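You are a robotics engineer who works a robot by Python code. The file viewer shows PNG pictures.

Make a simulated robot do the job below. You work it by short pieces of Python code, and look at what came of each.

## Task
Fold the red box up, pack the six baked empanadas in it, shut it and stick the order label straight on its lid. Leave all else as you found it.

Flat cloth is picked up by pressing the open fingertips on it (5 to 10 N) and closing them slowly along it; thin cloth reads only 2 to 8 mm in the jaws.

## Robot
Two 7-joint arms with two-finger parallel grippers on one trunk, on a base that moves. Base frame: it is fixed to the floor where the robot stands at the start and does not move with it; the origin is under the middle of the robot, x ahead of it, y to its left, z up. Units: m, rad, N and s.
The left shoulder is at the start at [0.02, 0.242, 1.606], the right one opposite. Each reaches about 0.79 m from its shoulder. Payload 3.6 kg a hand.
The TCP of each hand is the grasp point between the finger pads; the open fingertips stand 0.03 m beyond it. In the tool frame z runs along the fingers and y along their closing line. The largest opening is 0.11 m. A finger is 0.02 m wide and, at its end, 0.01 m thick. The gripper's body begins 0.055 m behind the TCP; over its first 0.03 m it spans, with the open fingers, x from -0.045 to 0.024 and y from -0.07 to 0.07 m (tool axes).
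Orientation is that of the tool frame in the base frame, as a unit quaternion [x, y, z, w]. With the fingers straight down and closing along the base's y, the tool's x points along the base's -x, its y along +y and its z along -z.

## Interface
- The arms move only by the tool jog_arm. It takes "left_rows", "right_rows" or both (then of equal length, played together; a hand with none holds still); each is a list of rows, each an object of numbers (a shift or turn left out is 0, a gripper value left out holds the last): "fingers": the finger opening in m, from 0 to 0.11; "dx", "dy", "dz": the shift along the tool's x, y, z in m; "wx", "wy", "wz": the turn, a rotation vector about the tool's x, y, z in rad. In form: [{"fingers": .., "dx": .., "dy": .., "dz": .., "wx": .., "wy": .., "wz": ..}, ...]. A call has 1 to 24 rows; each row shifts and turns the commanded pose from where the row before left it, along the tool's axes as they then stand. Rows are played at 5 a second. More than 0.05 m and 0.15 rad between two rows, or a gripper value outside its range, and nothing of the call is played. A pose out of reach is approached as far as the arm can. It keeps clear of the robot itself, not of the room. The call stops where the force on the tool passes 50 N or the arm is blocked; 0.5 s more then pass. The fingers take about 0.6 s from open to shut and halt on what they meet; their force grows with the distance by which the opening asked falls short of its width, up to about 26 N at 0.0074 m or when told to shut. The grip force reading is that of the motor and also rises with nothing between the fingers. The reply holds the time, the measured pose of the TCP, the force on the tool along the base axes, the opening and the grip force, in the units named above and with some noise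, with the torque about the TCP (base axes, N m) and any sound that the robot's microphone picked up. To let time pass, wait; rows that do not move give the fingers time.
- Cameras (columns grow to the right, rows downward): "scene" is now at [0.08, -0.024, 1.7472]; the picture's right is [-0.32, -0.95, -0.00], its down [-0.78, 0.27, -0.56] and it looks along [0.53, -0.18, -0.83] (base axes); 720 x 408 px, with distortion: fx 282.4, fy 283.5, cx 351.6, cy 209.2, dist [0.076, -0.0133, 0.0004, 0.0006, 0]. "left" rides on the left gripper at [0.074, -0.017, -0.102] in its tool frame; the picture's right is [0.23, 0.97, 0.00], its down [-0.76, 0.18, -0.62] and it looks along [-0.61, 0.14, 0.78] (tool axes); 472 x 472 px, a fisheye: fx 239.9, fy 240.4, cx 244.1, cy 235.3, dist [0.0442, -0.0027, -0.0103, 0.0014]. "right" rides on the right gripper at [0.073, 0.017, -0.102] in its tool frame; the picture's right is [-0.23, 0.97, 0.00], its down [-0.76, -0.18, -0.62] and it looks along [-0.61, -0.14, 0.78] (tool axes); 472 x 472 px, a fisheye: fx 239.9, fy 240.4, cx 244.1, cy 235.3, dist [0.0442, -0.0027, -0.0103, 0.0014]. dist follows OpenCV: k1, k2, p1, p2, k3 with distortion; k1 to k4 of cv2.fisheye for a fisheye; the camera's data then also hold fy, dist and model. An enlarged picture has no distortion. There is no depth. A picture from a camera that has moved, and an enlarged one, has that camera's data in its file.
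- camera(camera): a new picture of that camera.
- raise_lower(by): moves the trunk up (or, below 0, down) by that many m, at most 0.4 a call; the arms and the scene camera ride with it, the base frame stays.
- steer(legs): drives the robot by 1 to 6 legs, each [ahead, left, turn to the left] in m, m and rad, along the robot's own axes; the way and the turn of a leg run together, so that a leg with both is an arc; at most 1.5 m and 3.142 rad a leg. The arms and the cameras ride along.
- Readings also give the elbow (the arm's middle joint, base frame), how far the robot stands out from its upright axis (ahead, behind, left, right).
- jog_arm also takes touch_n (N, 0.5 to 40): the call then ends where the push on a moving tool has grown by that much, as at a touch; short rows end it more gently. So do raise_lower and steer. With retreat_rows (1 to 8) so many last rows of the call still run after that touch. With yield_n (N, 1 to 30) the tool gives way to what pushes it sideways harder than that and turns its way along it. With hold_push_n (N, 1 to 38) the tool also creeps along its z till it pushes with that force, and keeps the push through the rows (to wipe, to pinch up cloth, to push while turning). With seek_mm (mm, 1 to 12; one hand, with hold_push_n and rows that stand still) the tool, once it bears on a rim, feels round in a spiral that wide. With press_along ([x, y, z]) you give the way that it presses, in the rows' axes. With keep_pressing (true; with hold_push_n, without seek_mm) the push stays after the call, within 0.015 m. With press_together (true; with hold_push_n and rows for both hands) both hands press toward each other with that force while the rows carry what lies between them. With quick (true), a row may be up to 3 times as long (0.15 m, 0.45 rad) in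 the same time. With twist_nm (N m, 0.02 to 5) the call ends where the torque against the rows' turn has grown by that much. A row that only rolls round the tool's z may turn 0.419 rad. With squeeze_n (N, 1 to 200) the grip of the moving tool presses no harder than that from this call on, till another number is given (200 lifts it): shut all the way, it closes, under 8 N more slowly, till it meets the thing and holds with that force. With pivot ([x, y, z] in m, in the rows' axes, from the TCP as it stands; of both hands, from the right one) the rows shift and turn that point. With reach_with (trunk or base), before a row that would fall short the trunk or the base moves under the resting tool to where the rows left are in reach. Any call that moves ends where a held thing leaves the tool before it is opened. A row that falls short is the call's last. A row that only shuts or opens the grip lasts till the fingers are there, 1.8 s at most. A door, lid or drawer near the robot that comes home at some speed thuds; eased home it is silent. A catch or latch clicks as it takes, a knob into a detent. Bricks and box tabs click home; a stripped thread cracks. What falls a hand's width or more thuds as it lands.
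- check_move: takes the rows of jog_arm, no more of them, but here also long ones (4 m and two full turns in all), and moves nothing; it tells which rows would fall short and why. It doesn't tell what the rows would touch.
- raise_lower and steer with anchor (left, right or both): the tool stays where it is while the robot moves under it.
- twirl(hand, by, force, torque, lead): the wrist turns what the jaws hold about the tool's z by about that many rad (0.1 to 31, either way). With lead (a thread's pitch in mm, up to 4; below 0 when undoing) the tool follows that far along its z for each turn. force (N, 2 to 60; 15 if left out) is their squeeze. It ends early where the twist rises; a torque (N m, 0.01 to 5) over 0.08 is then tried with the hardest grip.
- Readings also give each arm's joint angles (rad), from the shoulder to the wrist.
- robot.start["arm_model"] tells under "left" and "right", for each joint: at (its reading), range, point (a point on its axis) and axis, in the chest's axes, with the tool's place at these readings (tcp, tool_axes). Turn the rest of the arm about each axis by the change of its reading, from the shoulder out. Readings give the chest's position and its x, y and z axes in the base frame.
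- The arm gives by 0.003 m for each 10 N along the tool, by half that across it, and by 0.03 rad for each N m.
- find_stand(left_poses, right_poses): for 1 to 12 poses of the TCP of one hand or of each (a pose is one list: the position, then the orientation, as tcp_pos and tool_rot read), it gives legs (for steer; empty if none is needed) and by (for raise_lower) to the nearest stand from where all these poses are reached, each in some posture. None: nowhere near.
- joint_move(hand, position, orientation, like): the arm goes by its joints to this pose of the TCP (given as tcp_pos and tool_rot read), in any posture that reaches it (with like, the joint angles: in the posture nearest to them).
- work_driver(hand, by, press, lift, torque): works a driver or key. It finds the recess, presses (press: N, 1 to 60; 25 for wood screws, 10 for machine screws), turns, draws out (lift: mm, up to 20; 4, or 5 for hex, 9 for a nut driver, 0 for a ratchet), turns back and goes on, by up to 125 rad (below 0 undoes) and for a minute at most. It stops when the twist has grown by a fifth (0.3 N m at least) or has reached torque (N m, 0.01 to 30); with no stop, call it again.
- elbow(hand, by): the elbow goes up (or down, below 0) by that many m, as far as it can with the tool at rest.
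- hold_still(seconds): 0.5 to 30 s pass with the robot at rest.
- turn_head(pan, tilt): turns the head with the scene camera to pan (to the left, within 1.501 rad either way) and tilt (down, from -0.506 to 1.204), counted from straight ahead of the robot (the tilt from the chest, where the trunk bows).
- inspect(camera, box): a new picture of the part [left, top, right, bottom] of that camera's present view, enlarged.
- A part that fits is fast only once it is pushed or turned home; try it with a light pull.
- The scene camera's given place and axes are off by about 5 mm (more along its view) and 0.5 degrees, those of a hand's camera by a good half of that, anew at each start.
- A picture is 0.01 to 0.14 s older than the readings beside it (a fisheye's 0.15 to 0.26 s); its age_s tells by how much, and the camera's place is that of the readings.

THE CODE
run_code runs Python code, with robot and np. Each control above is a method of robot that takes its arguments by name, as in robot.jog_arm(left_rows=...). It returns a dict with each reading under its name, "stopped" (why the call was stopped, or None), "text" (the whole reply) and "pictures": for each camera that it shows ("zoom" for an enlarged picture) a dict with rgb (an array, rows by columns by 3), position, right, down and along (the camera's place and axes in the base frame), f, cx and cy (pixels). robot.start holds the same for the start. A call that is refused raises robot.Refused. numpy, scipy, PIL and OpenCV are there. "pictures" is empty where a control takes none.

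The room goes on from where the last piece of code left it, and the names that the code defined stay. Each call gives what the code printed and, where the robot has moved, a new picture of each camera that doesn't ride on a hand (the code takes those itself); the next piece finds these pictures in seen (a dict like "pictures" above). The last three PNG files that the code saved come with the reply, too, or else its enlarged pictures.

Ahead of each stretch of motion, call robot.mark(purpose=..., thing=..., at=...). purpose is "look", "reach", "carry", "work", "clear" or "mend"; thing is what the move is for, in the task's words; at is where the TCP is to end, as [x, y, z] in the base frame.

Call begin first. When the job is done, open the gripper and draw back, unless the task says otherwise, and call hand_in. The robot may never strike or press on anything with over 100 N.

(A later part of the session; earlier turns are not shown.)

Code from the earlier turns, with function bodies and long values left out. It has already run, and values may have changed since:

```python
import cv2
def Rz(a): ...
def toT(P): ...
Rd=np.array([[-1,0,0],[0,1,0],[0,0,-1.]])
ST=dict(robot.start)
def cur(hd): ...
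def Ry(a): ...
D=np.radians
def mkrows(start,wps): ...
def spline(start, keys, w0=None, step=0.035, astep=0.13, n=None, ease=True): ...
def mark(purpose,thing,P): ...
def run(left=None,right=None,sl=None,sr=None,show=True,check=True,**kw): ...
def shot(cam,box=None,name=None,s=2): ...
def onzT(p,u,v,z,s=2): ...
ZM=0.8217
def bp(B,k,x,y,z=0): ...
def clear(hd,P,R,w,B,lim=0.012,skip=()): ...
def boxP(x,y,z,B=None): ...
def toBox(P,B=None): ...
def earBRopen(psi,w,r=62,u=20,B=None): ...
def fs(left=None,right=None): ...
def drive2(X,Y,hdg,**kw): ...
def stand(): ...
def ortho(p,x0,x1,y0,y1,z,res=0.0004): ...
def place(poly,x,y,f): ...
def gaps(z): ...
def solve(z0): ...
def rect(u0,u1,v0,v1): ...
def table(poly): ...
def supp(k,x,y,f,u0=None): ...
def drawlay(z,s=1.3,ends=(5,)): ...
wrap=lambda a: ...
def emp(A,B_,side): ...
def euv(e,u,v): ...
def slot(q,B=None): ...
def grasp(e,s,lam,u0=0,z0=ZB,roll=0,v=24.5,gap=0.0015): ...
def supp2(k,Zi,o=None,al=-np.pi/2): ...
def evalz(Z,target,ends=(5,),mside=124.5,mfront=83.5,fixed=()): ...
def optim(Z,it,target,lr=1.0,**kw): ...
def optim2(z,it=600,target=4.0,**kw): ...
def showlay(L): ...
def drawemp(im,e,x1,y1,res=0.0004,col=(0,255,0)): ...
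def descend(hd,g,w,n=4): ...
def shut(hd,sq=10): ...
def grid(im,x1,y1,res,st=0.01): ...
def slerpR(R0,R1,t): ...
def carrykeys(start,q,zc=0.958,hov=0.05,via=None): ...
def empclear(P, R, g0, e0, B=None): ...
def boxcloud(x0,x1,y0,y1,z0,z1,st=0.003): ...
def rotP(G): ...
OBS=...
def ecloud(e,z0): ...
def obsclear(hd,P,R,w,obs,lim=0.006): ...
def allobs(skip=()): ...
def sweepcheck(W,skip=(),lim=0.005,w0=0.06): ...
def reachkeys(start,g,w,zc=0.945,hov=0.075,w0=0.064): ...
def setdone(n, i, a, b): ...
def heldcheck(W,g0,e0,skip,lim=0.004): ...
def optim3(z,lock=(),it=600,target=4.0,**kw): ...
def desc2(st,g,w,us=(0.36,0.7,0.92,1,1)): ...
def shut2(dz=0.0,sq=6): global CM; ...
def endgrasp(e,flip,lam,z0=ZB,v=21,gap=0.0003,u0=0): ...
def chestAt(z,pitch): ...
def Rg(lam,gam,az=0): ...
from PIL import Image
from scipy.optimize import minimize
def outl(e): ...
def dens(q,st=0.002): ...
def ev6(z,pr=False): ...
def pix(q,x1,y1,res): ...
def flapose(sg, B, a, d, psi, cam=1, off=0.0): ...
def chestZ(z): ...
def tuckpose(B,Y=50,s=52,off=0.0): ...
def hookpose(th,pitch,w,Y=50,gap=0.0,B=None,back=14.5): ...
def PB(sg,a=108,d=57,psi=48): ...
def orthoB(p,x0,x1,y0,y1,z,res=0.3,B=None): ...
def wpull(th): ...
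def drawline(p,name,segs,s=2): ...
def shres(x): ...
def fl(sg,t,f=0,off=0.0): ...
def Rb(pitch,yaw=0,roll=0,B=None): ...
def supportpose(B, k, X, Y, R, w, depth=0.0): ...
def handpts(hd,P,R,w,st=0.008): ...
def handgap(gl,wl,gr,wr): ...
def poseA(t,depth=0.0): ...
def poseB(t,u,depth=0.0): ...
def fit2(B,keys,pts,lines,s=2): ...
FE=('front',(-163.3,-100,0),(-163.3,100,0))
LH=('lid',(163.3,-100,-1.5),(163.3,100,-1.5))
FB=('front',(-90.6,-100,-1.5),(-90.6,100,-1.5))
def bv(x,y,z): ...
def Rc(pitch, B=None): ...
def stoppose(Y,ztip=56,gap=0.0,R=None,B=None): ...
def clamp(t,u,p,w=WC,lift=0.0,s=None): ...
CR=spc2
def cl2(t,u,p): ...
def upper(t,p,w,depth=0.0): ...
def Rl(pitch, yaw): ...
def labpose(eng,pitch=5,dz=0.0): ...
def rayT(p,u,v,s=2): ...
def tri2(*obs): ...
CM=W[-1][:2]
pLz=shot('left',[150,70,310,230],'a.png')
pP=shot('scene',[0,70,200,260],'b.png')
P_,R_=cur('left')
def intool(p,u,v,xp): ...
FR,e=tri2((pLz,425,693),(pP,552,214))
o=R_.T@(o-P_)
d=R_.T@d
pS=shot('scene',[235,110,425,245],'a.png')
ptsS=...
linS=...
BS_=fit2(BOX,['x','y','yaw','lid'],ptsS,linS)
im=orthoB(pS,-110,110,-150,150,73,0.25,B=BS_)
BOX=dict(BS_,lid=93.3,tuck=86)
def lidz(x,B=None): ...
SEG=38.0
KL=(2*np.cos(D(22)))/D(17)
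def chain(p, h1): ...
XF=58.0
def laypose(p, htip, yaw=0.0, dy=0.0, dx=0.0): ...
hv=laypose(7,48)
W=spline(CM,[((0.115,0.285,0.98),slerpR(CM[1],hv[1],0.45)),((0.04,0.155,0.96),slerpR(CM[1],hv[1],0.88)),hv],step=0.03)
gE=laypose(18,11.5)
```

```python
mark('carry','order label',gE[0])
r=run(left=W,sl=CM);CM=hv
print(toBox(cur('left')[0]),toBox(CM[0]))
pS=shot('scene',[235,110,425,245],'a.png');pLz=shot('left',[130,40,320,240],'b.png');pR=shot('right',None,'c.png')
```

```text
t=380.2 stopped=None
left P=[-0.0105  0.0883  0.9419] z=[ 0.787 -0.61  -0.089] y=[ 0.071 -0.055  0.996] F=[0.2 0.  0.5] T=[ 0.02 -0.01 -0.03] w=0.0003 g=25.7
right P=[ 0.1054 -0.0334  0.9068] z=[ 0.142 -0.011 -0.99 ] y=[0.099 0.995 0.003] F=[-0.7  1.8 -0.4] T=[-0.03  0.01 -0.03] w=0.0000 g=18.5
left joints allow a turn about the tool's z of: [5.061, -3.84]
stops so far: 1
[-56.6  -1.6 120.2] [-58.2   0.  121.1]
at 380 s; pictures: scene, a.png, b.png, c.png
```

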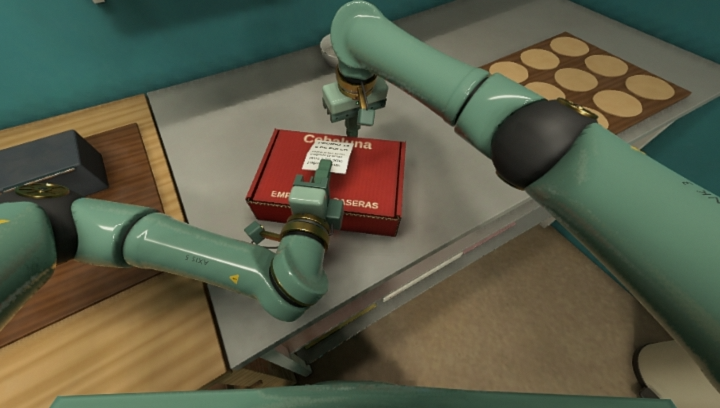

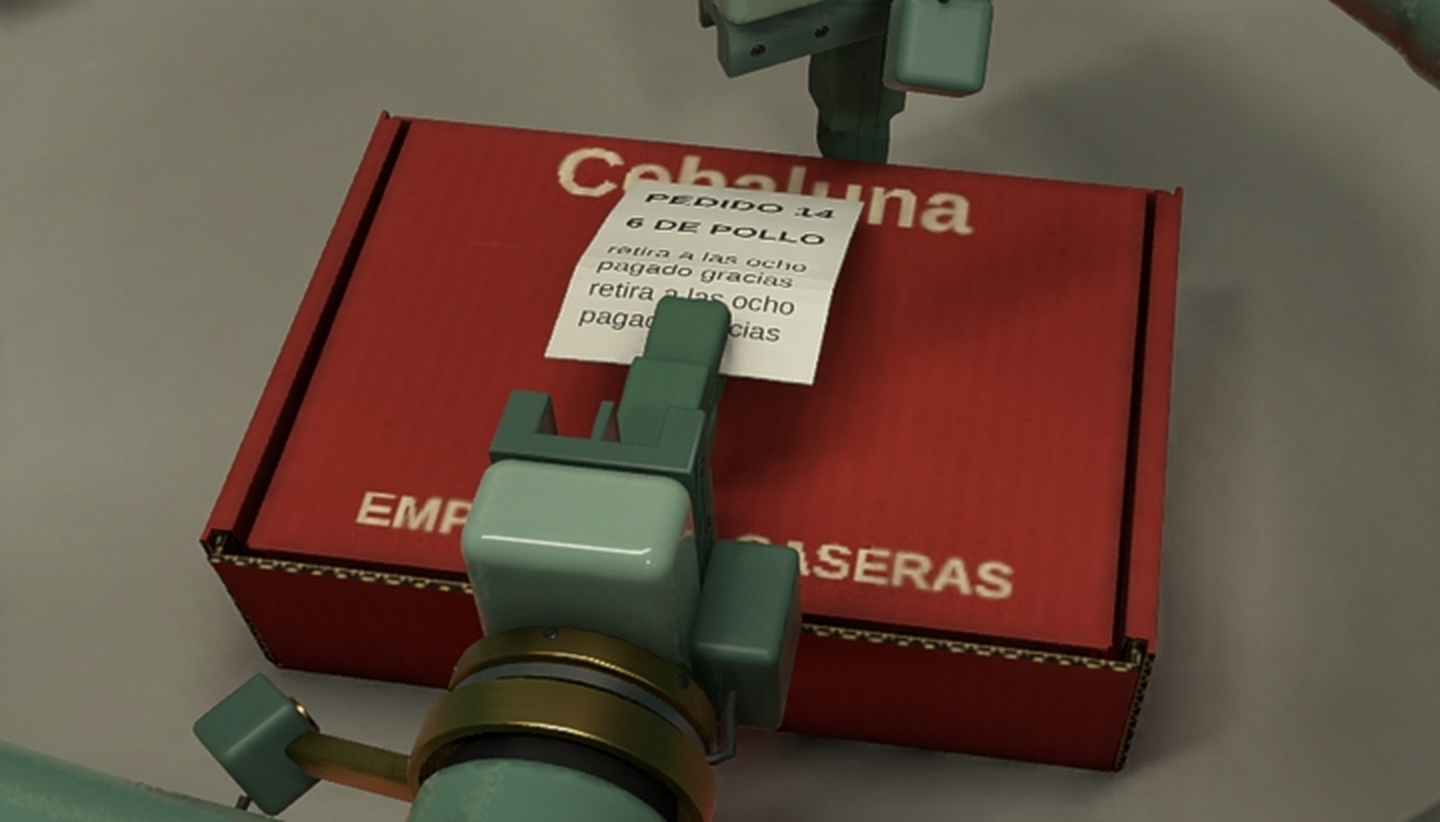

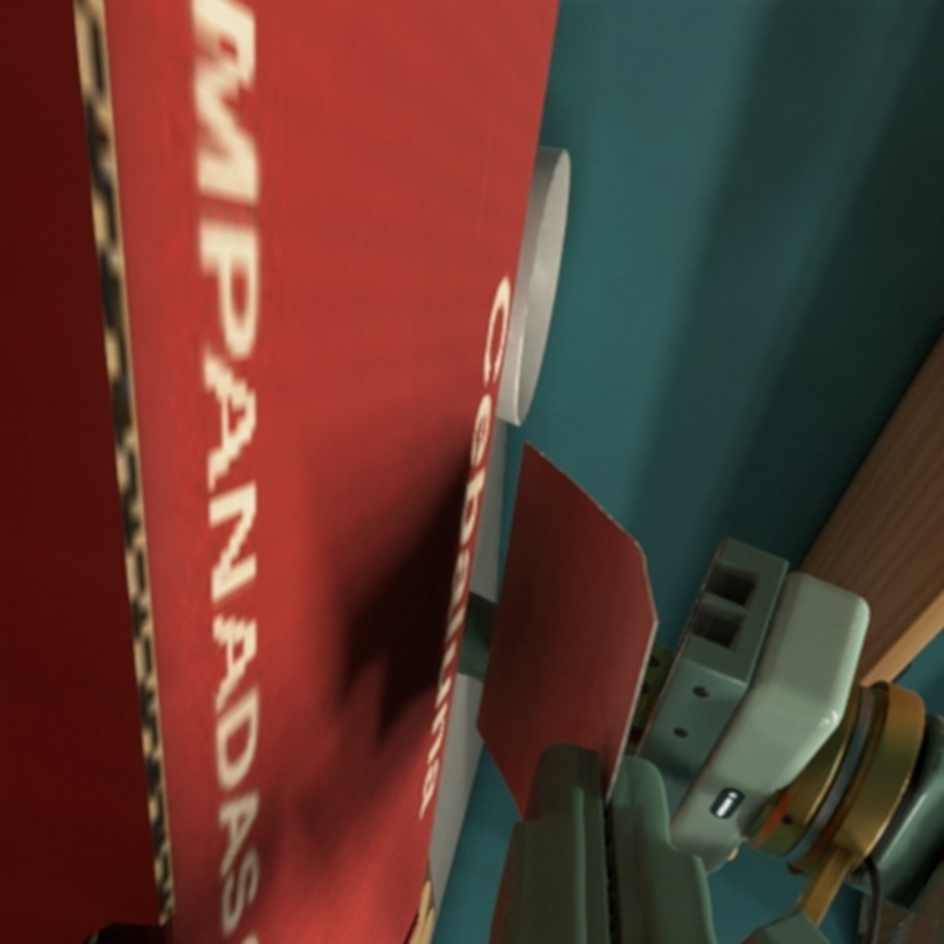

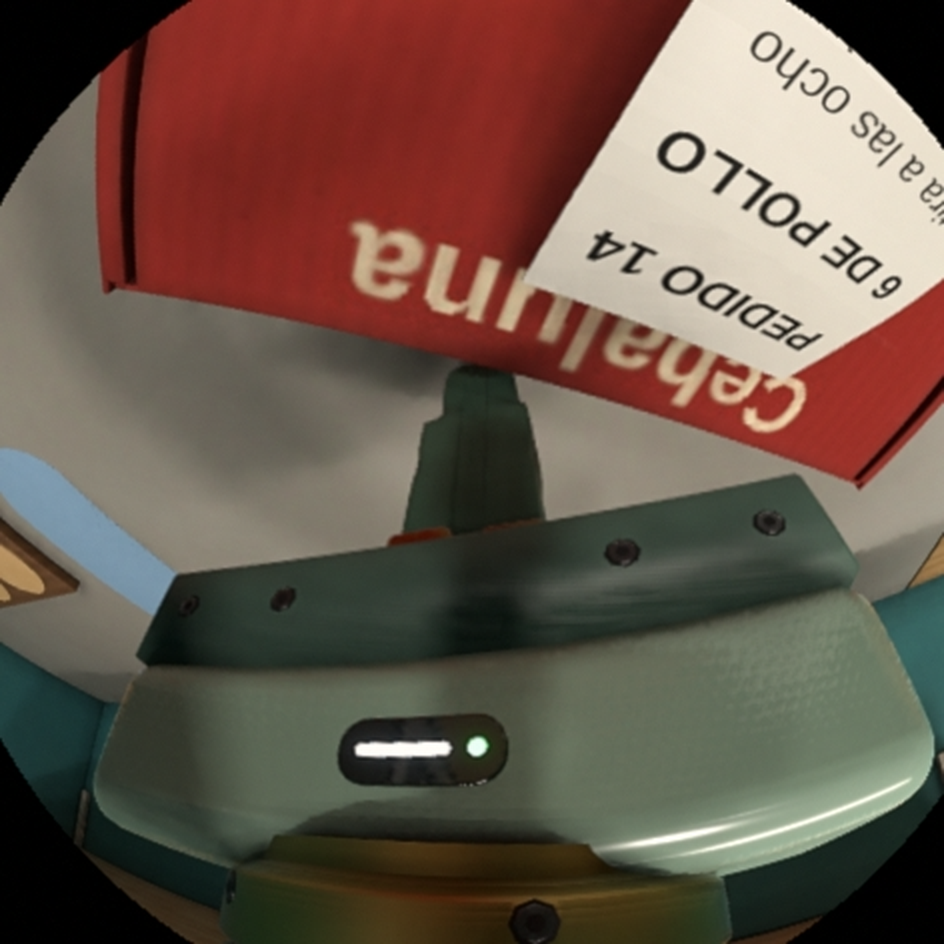

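```python
pZ=shot('scene',[290,125,370,180],'a.png')
FLs=(626,180);FRs=(864,200);NLs=(545,357);NRs=(814,384)
for nm,obs in dict(farL_SL=((pS,)+FLs,(pLz,526,443)),farL_SR=((pS,)+FLs,(pR,790,377)),farR_SL=((pS,)+FRs,(pLz,477,727)),farR_SR=((pS,)+FRs,(pR,525,283)),nearL=((pS,)+NLs,(pLz,657,622))).items():
    P,e=tri2(*obs);print(nm,toBox(P),e)
def onzB(p,u,v,z): return toBox(onzT(p,u,v,ZM+z/1000))
for z in (84,87): print('far',z,onzB(pS,*FLs,z),onzB(pS,*FRs,z))
for z in (119,120.5): print('near',z,onzB(pS,*NLs,z),onzB(pS,*NRs,z))
print('lid rear',onzB(pS,412,121,74.2),onzB(pS,1147,192,74.2),'lid front',onzB(pS,248,544,68.7),onzB(pS,1113,647,68.7))
print('lid rear by right cam',onzB(pR,137,288,74.2),onzB(pR,853,480,74.2),' label far by right cam',onzB(pR,790,377,85),onzB(pR,525,283,85))
```

```text
farL_SL [56.4 41.4 88. ] [1.0, 1.0]
farL_SR [60.7 43.4 83.2] [0.9, 0.9]
farR_SL [ 60.2 -35.3  87. ] [0.5, 0.5]
farR_SR [ 62.3 -35.7  84.3] [0.3, 0.3]
nearL [-46.6  39.6 120.1] [0.1, 0.1]
far 84 [61.1 43.8 84. ] [ 62.8 -35.3  84. ]
far 87 [58.1 42.8 87. ] [ 59.7 -35.7  87. ]
near 119 [-45.7  39.9 119. ] [-44.9 -36.3 119. ]
near 120.5 [-46.9  39.3 120.5] [-46.1 -36.5 120.5]
lid rear [ 89.  126.8  74.2] [  89.5 -127.5   74.2] lid front [-87.3 127.8  68.7] [ -87.3 -127.7   68.7]
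lid rear by right cam [  89.8 -128.7   74.2] [ 90.  122.2  74.2]  label far by right cam [59.3 40.3 85. ] [ 62.  -36.1  85. ]
at 380 s; pictures: a.png
```

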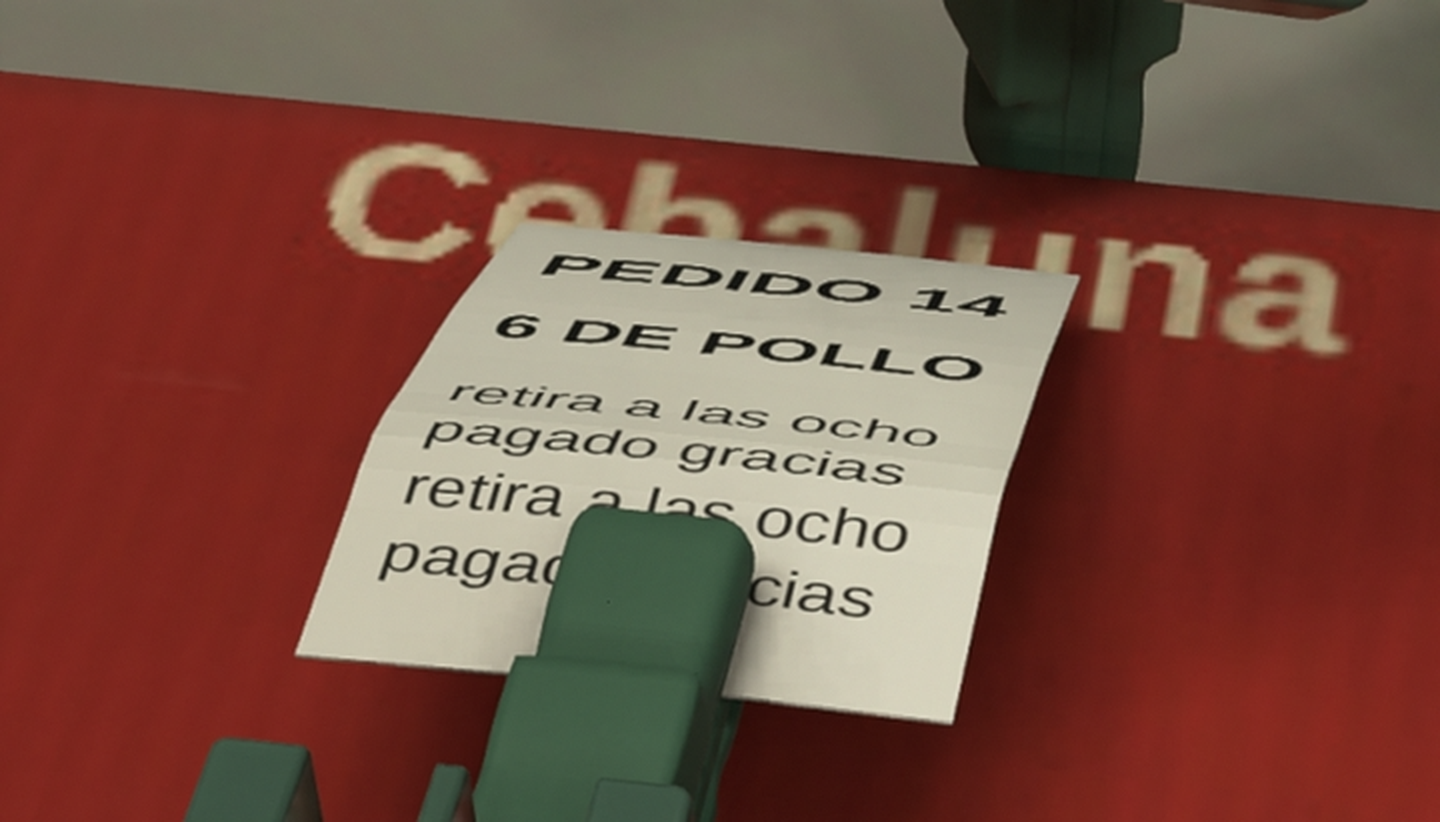

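```python
print(XF)
pS=shot('scene',[235,110,425,245],'s.png')
pL=shot('left',None,'l.png')
pR=shot('right',None,'r.png')
for hd in ('left','right'):
    print(hd,toBox(cur(hd)[0]),ST[hd+'_width'],ST[hd+'_ft_force'])
```

```text
58.0
left [-56.6  -1.6 120.2] 0.0003 [0.2, 0.0, 0.5]
right [109.5 -26.9  85.1] 0.0 [-0.4, 1.9, -0.4]
at 380 s; pictures: s.png, l.png, r.png
```

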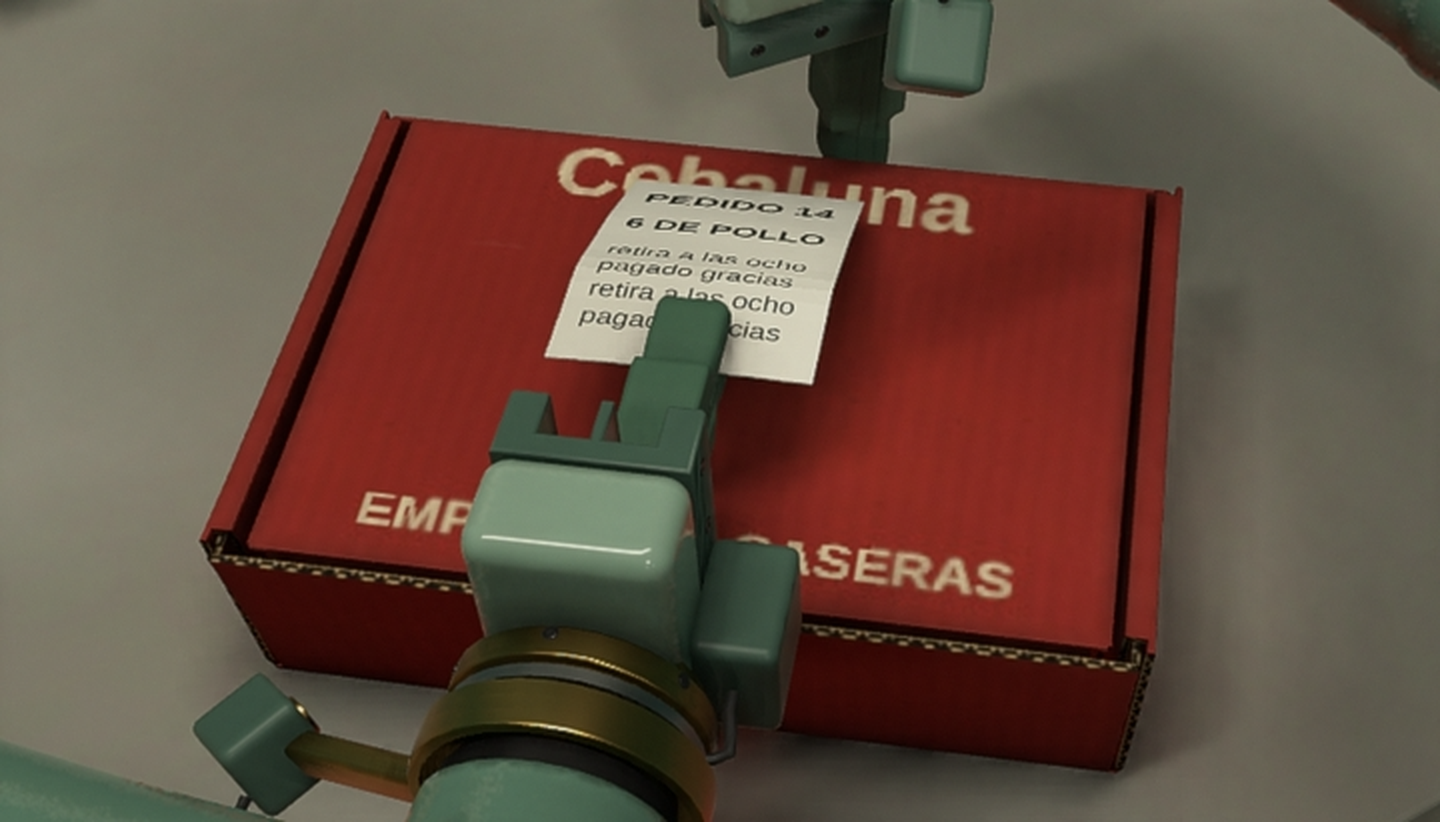

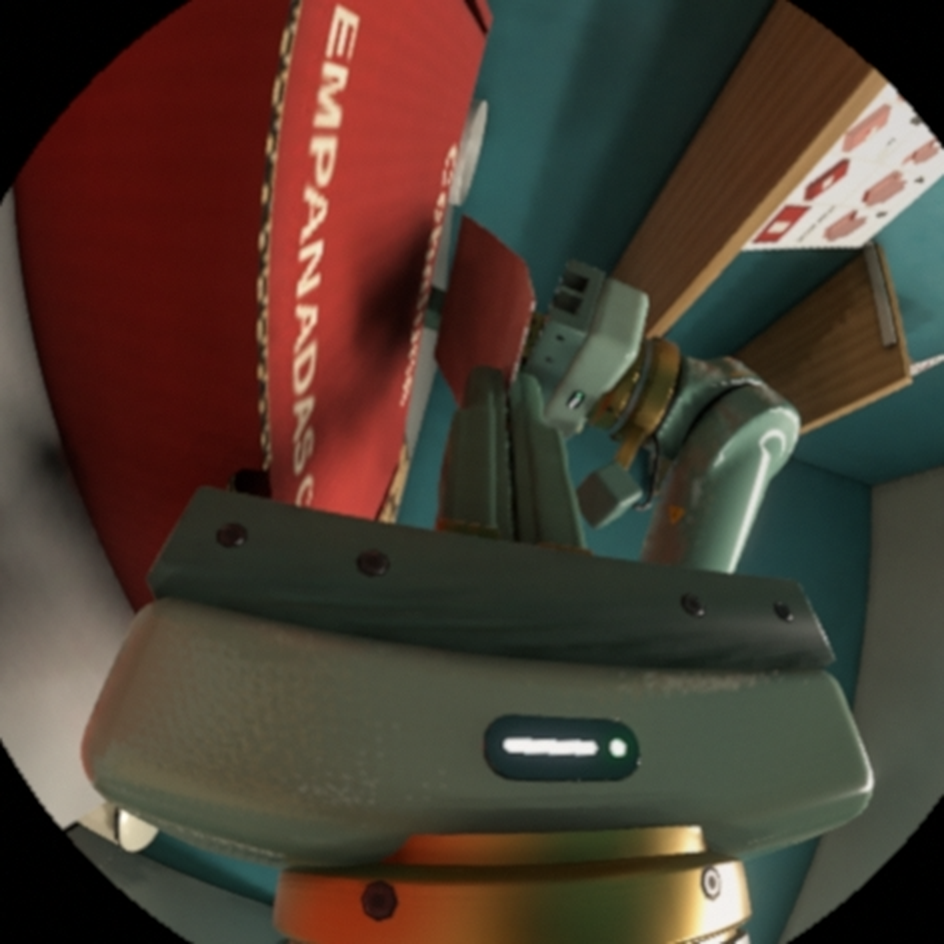

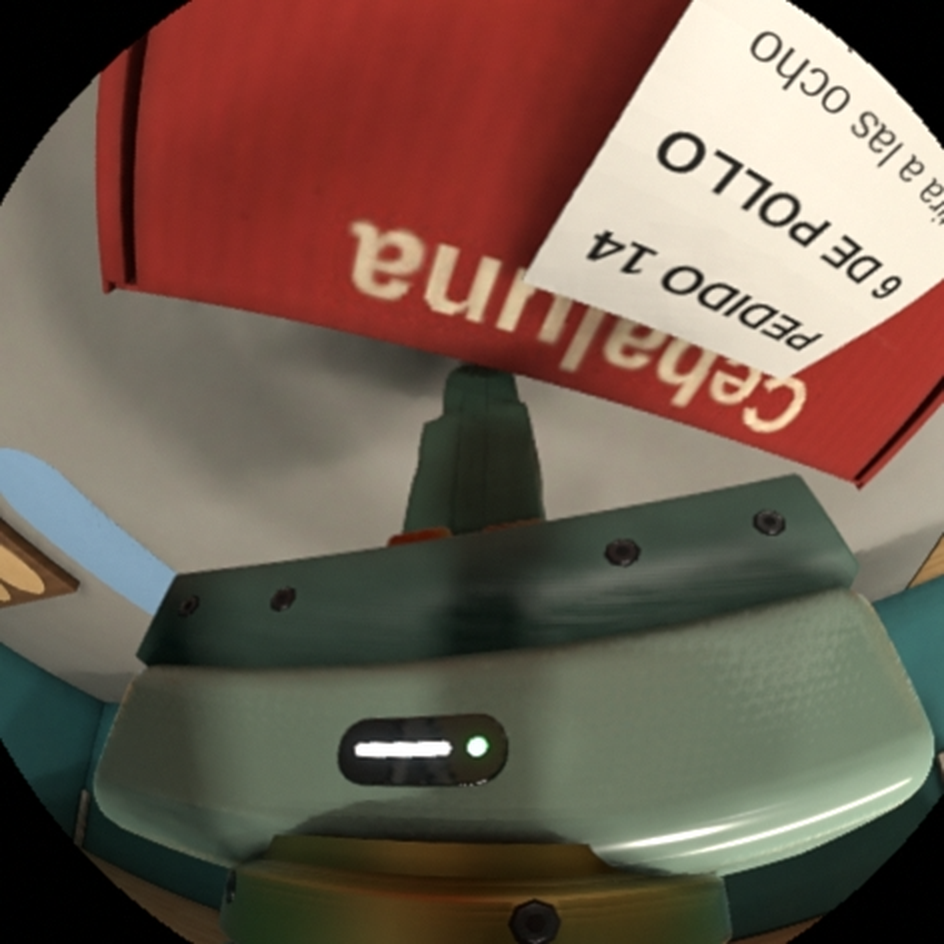

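```python
cor=dict(yaw=-1.0,dy=-1.0,dx=-2.5)
seq=[(7,42),(7,36),(9,30),(12,23),(15,17),(17,13.5),(18,12.5)]
LP=[laypose(p,h,**cor) for p,h in seq]
for (p,h),g in zip(seq,LP):
    print(p,h,toBox(g[0]),np.round(chain(p,h-18*np.sin(D(p)))[2],1),clear('left',g[0],g[1],0.0003,BOX)[:3])
def presspose(x,y,h,pitch=91.8,yaw=0):
    R=Rb(pitch,yaw) if abs(yaw)<1e-6 else Rz(BOX['yaw'])@Ry(-D(90-pitch))@Rz(D(yaw))@Rd
    return boxP(x,y,lidz(x)+h)-0.03*R[:,2],R
print('lid slope',np.degrees(np.arctan((lidz(58)-lidz(-56))/114)))
for pitch in (88.2,):
  for yaw in (0,15,32):
    g=presspose(40,0,0,pitch,yaw);print(pitch,yaw,np.round(Rz(-BOX['yaw'])@g[1][:,2],3))
    keys=[(CR[0]+np.array([0,0,0.035]),CR[1],0.0),presspose(40,0,20,pitch,yaw)+(0.03,),presspose(40,0,0,pitch,yaw)+(0.03,),presspose(-40,0,0,pitch,yaw)+(0.03,)]
    rows=mkrows(CR,spline(CR,keys,0.0))
    print(len(rows),robot.check_move(right_rows=rows[:24])['text'])
    print(handgap(LP[-1],0.0003,presspose(40,0,0,pitch,yaw),0.03))
print(ST['right_joints'] if 'right_joints' in ST else [k for k in ST])
```

```text
7 42 [-60.7  -0.5 115. ] [16.7  4.1] []
7 36 [-60.7  -0.5 109. ] [16.7  4.1] []
9 30 [-63.   -0.5 104. ] [11.3  1.3] []
12 23 [-65.1  -0.5  98.5] [ 3.9 -2.5] [(10.8, 'finm', 'lid')]
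15 17 [-66.   -0.5  94. ] [-2.7 -5.9] [(6.3, 'finm', 'lid'), (7.2, 'tipm', 'lid'), (9.2, 'finm', 'front')]
17 13.5 [-66.   -0.5  91.5] [-6.8 -8. ] [(3.6, 'finm', 'lid'), (3.8, 'tipm', 'lid'), (7.7, 'finm', 'front')]
18 12.5 [-65.9  -0.5  91. ] [-8.4 -8.8] [(2.9, 'tipm', 'lid'), (3.0, 'finm', 'lid'), (7.7, 'finm', 'front')]
lid slope 1.8050096362292338
88.2 0 [ 0.031 -0.    -1.   ]
10 every row is in reach
[(38.4, 'body', 'R')]
88.2 15 [ 0.031 -0.    -1.   ]
8 every row is in reach
[(32.2, 'body', 'R')]
88.2 32 [ 0.031 -0.    -1.   ]
8 every row is in reach
[(33.6, 'body', 'R')]
['stopped', 'text', 't', 'left_tcp_pos', 'left_tool_rot', 'left_ft_force', 'left_ft_torque', 'left_width', 'left_gripper_force', 'left_joint angles', 'left_elbow', 'right_tcp_pos', 'right_tool_rot', 'right_ft_force', 'right_ft_torque', 'right_width', 'right_gripper_force', 'right_joint angles', 'right_elbow', 'trunk travel left (down, up)', 'robot x, y, heading', 'stands out', 'chest position', 'chest axes', 'head pan, tilt', 'pictures', 'arm_model', 'left hand out of reach, approached as far as the arm can', 'right hand out of reach, approached as far as the arm can', "left joints allow a turn about the tool's z of", "right joints allow a turn about the tool's z of", 'stopped in row 5 (left hand)', 'left_mean force', 'left_still pressing with', 'right_mean force', 'stopped in row 8 (right hand)', 'stopped in row 9 (right hand)', 'stopped in row 4 (right hand)', 'stopped in row 6 (right hand)', 'right_still pressing with', 'stopped in row 2 (right hand)', 'heard', 'the left wrist leant on something, up to 35 N', 'stops so far', 'stopped in row 9 (left hand)']
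at 380 s; pictures: scene
```

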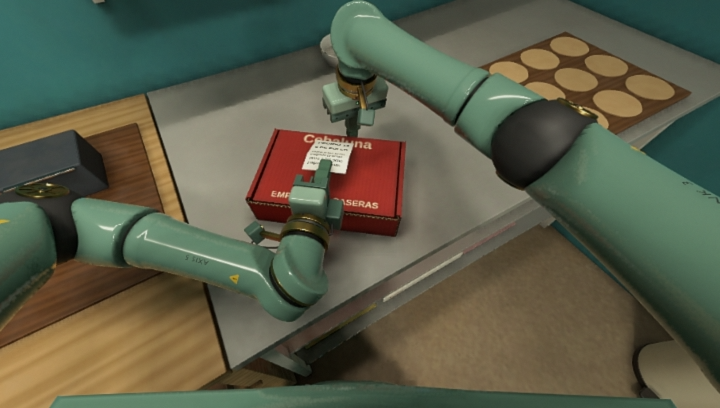

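```python
def presspose(x,y,h,pitch=88.2,yaw=0):
    R=Rz(BOX['yaw'])@Ry(-D(90-pitch))@Rz(D(yaw))@Rd
    return boxP(x,y,lidz(x)+h)-0.03*R[:,2],R
WP=0.026
pathL=spline(CM,[g+(None,) for g in LP],None,step=0.005,astep=0.05,n=12)
hov=presspose(40,1,16)
k1=(CR[0]+np.array([0,0,0.032]),slerpR(CR[1],hov[1],0.2),0.0)
k2=(boxP(80,-14,lidz(80)+30+26),slerpR(CR[1],hov[1],0.6),0.014)
pathR=spline(CR,[k1,k2,hov+(WP,)],0.0,n=12)
for a,b in zip(pathL,pathR):
    print(toBox(a[0]),toBox(b[0]+0.03*b[1][:,2]),round(b[2],3),clear('right',b[0],b[1],b[2],BOX,0.008)[:1],handgap(a,0.0003,b,b[2]))
print(robot.check_move(left_rows=mkrows(CM,pathL),right_rows=mkrows(CR,pathR))['text'])
print(mkrows(CM,pathL)[0])
```

```text
[-59.2  -0.2 119.4] [113.5 -25.9  66.8] 0.0 [(5.0, 'tipp', 'lid')] []
[-60.5  -0.4 116.5] [113.3 -26.1  82.1] 0.0 [] []
[-60.7  -0.5 113.4] [112.8 -26.2  89.5] 0.001 [] []
[-60.7  -0.5 110.2] [108.4 -24.4  93.8] 0.004 [] []
[-61.2  -0.5 107.2] [100.5 -21.   97.1] 0.008 [] []
[-62.8  -0.5 104.4] [ 91.1 -16.9  99.2] 0.011 [] []
[-64.1  -0.5 101.4] [ 82.  -13.2  99.9] 0.014 [] []
[-65.1  -0.5  98.5] [ 73.3 -10.   99.3] 0.017 [] []
[-65.8  -0.5  95.7] [64.  -6.8 97.4] 0.02 [] []
[-66.   -0.5  93.1] [53.9 -3.4 94.4] 0.022 [] [(59.4, 'body', 'R')]
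[-66.   -0.5  91.4] [44.9 -0.6 90.8] 0.025 [] [(51.2, 'body', 'R')]
[-65.9  -0.5  91. ] [40.   1.  88.5] 0.026 [] [(46.0, 'body', 'R')]
every row is in reach
{'dx': -0.00020294550586684822, 'dy': -0.0017885221205884963, 'dz': -0.0008994037521538509, 'wx': 1.6801350634692165e-16, 'wy': -0.005013290029125677, 'wz': 0.0004562451337232895}
at 380 s; pictures: scene
```

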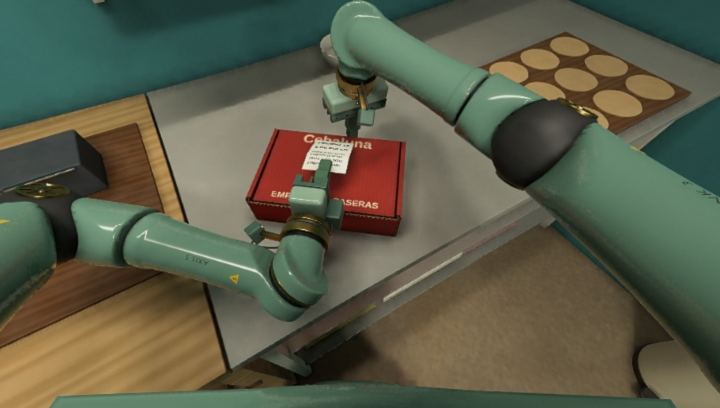

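```python
mark('carry','order label',LP[-1][0])
r=run(left=pathL,right=pathR,sl=CM,sr=CR)
CM=LP[-1];CR=hov
pS=shot('scene',[235,110,425,245],'s.png')
pL=shot('left',None,'l.png')
pR=shot('right',None,'r.png')
for hd in ('left','right'):
    print(hd,toBox(cur(hd)[0]),ST[hd+'_width'],ST[hd+'_ft_force'])
```

```text
t=383.1 stopped=None
left P=[-0.0181  0.0934  0.9125] z=[ 0.746 -0.605 -0.278] y=[ 0.219 -0.171  0.961] F=[-1.6 -1.1 -0.5] T=[-0.    0.01 -0.06] w=0.0003 g=25.7
right P=[0.0661 0.0321 0.9404] z=[ 0.023 -0.014 -1.   ] y=[0.608 0.794 0.003] F=[-0.4  0.4 -0.9] T=[-0.02  0.01  0.  ] w=0.0253 g=0.0
left joints allow a turn about the tool's z of: [4.712, -3.84]
right joints allow a turn about the tool's z of: [1.222, -4.887]
stops so far: 1
left [-65.7  -2.1  90.8] 0.0003 [-1.8, -0.8, -0.5]
right [ 38.3   0.9 118.7] 0.0253 [-0.3, 0.5, -0.9]
at 383 s; pictures: scene, s.png, l.png, r.png
```

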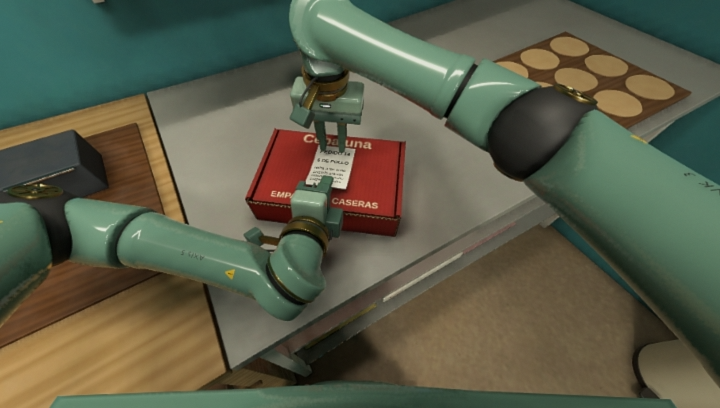

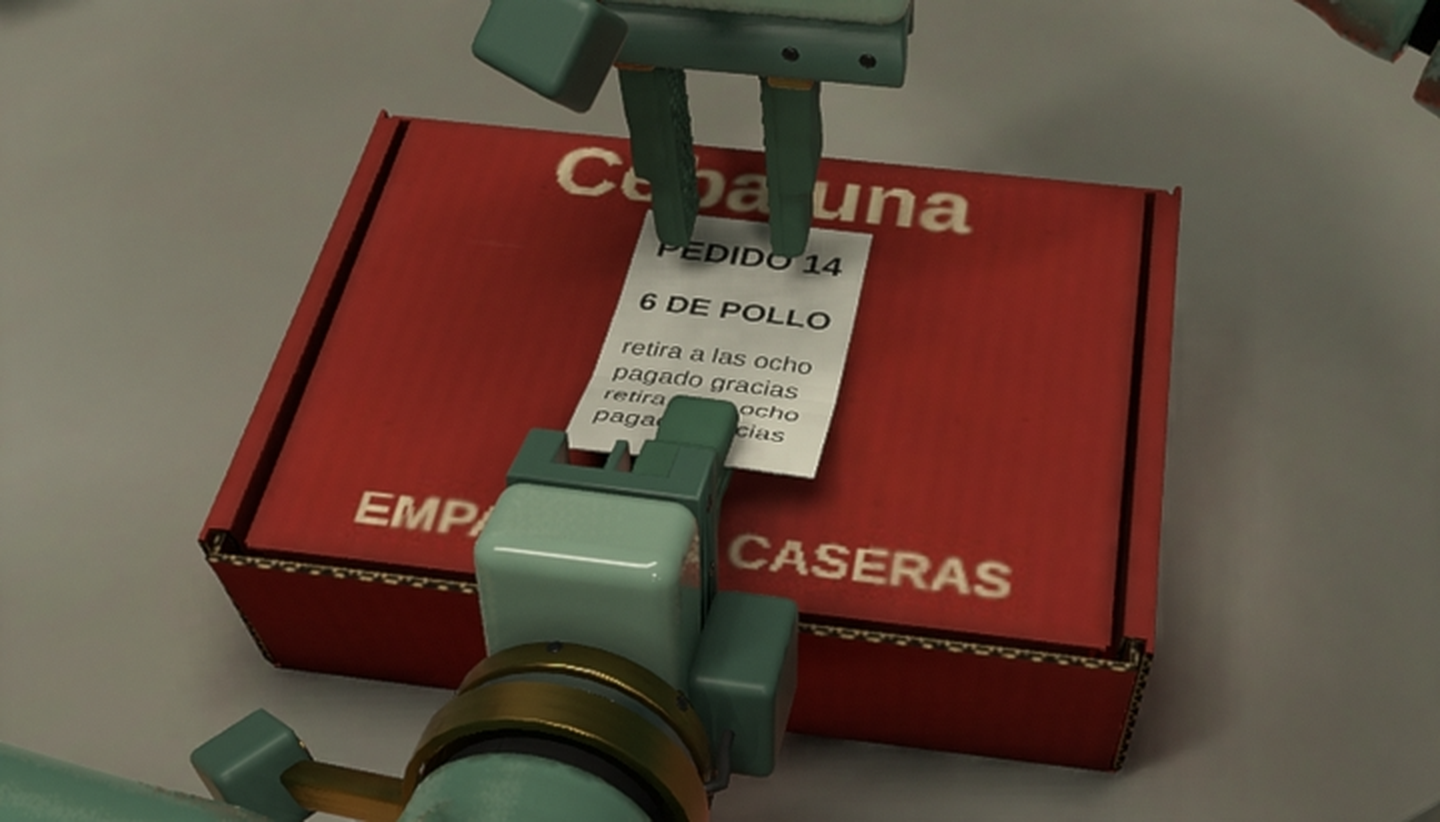

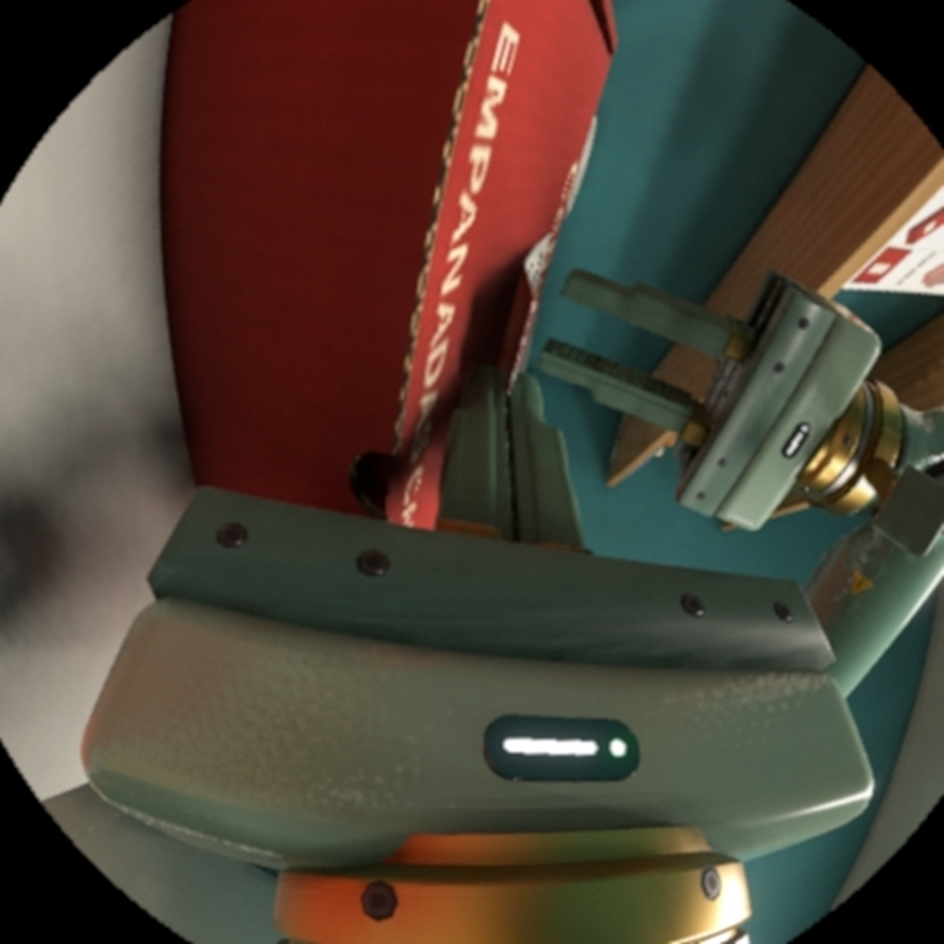

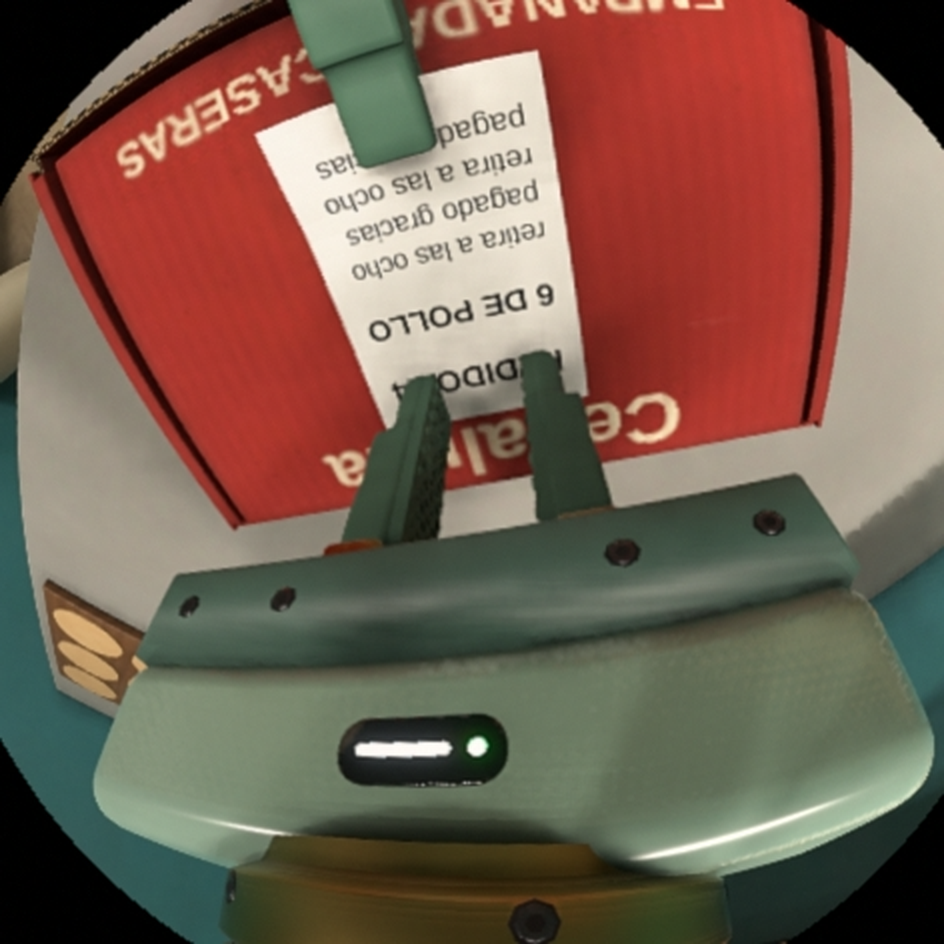

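```python
def og(p,z=72.5,res=0.25):
    im=orthoB(p,-110,110,-150,150,z,res)
    for x in range(-100,101,50):
        v=int((110-x)/res);im[v,::6]=(255,255,0)
    for y in (-127,-38,0,38,127):
        u=int((150-y)/res);im[::6,u]=(0,255,255)
    return im
from PIL import Image
Image.fromarray(og(pS)).save('o1.png');Image.fromarray(og(pR)).save('o2.png')
for nm,(u,v) in dict(farL=(648,209),farR=(873,235),hingeL=(592,383),hingeR=(836,400)).items(): print(nm,onzB(pS,u,v,73))
```

```text
Traceback (most recent call last):
  File "code267", line 10, in <module>
    for nm,(u,v) in dict(farL=(648,209),farR=(873,235),hingeL=(592,383),hingeR=(836,400)).items(): print(nm,onzB(pS,u,v,73))
                                                                                                            ~~~~^^^^^^^^^^^
  File "code261", line 5, in onzB
    def onzB(p,u,v,z): return toBox(onzT(p,u,v,ZM+z/1000))
                                    ~~~~^^^^^^^^^^^^^^^^^
  File "code35", line 10, in onzT
    def onzT(p,u,v,z,s=2): return toT(onz(*h(p,u,v,s),z))
                                           ~^^^^^^^^^
TypeError: 'float' object is not callable
at 383 s; pictures: o1.png, o2.png
```

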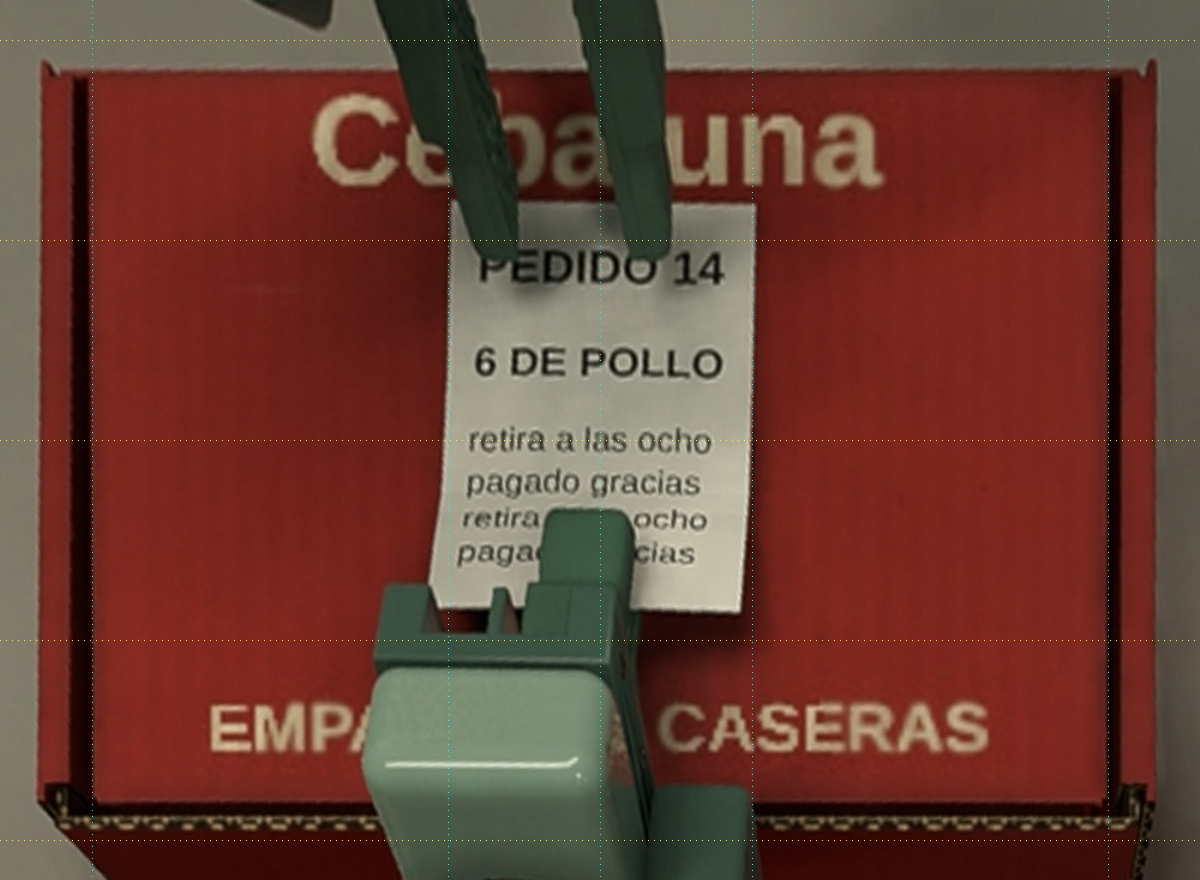

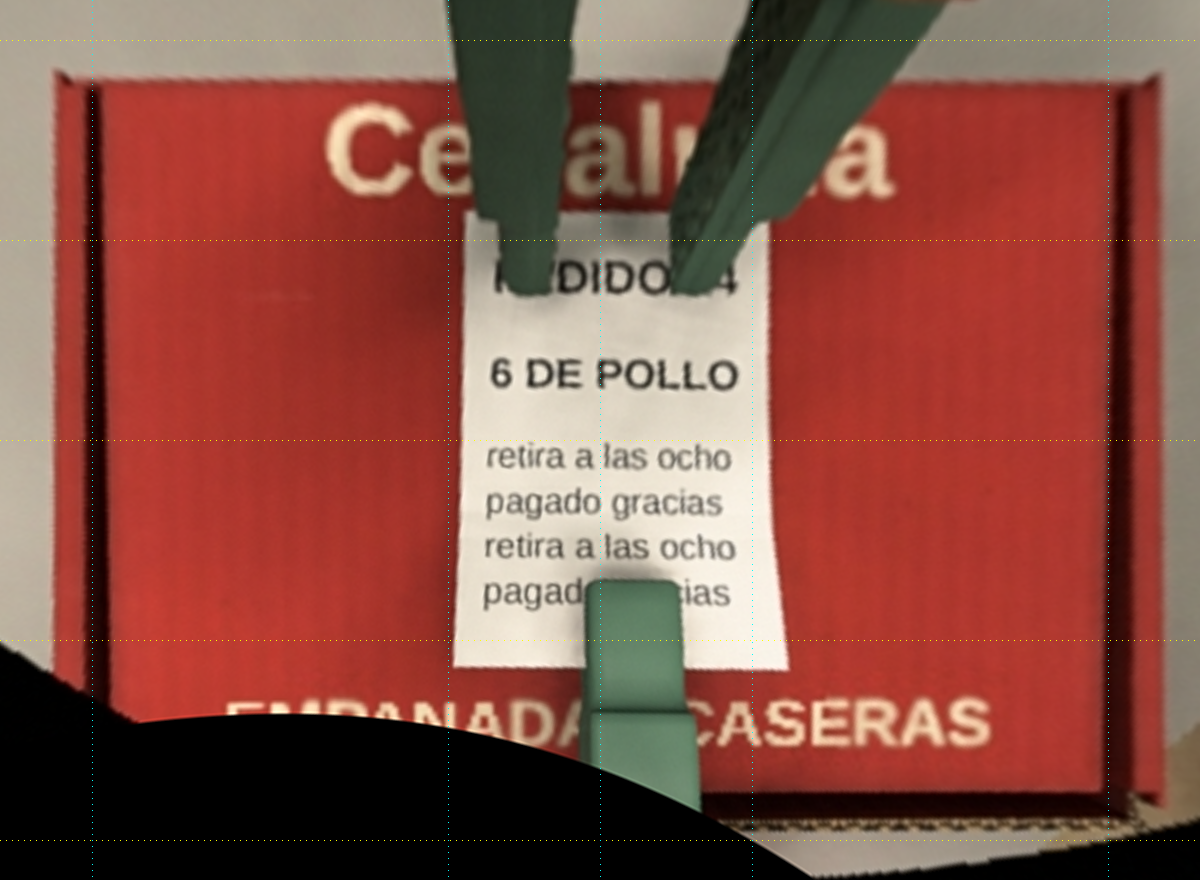

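```python
def h(p,u,v,s=2): return p,(u+0.5)/s-0.5,(v+0.5)/s-0.5
for nm,(u,v) in dict(farL=(648,209),farR=(873,235)).items(): print(nm,onzB(pS,u,v,73))
print(list(OBS.keys()),{k:(np.round(np.min(v,0),3),np.round(np.max(v,0),3)) for k,v in OBS.items()})
am=robot.start['arm_model']['left']
print(np.linalg.norm(np.array(am['tcp'])-np.array(am['joints'][5]['point'])) if 'joints' in am else am)
print(ST['left_joint angles'],toT(ST['left_elbow']))
print(ST['right_joint angles'],toT(ST['right_elbow']))
```

```text
farL [59.6 37.  73. ]
farR [ 58.1 -39.2  73. ]
['printer', 'label', 'bar', 'shelf', 'board'] {'printer': (array([0.263, 0.453, 0.828]), array([0.372, 0.573, 0.899])), 'label': (array([0.23 , 0.472, 0.9  ]), array([0.345, 0.552, 0.9  ])), 'bar': (array([0.253, 0.461, 0.896]), array([0.266, 0.563, 0.9  ])), 'shelf': (array([0.313, 0.   , 1.14 ]), array([0.4  , 0.325, 1.161])), 'board': (array([0.025, 0.375, 0.828]), array([0.447, 0.63 , 0.828]))}
{'at': [0.28379, 0.18291, -0.76742, 1.65911, 1.07914, -2.15461, 1.5324], 'range': [[-1.15192, 2.96706], [-0.40143, 2.56563], [-2.56563, 2.56563], [0.03491, 2.51327], [-2.86234, 2.86234], [-2.86234, 2.86234], [-3.00197, 3.00197]], 'point': [[0.0196, 0.174, 0.0002], [0.0196, 0.2421, 0.0002], [0.0454, 0.2591, -0.0882], [0.1267, 0.2788, -0.292], [0.201, 0.2182, -0.3041], [0.338, 0.0819, -0.2721], [0.338, 0.0819, -0.3271]], 'axis': [[0.0, -1.0, 0.0002], [0.96, 0.0001, 0.2801], [-0.2755, -0.1816, 0.944], [-0.6298, -0.7078, -0.32], [-0.6991, 0.696, -0.1636], [-0.8656, -0.0334, 0.4997], [-0.0006, 0.0001, 1.0]], 'slides': [False, False, False, False, False, False, False], 'tcp': [0.3381, 0.0819, -0.4621], 'tool_axes': [[-1.0, -0.0002, -0.0006], [-0.0002, 1.0, -0.0001], [0.0006, -0.0001, -1.0]]}
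[1.213, 0.492, -1.845, 2.225, 0.274, -2.011, 0.796] [0.0238 0.4253 1.0152]
[1.497, -0.082, -1.262, 1.018, 1.885, -2.103, 1.887] [-0.201  -0.08    1.1013]
at 383 s; pictures: none, as the robot has not moved
```

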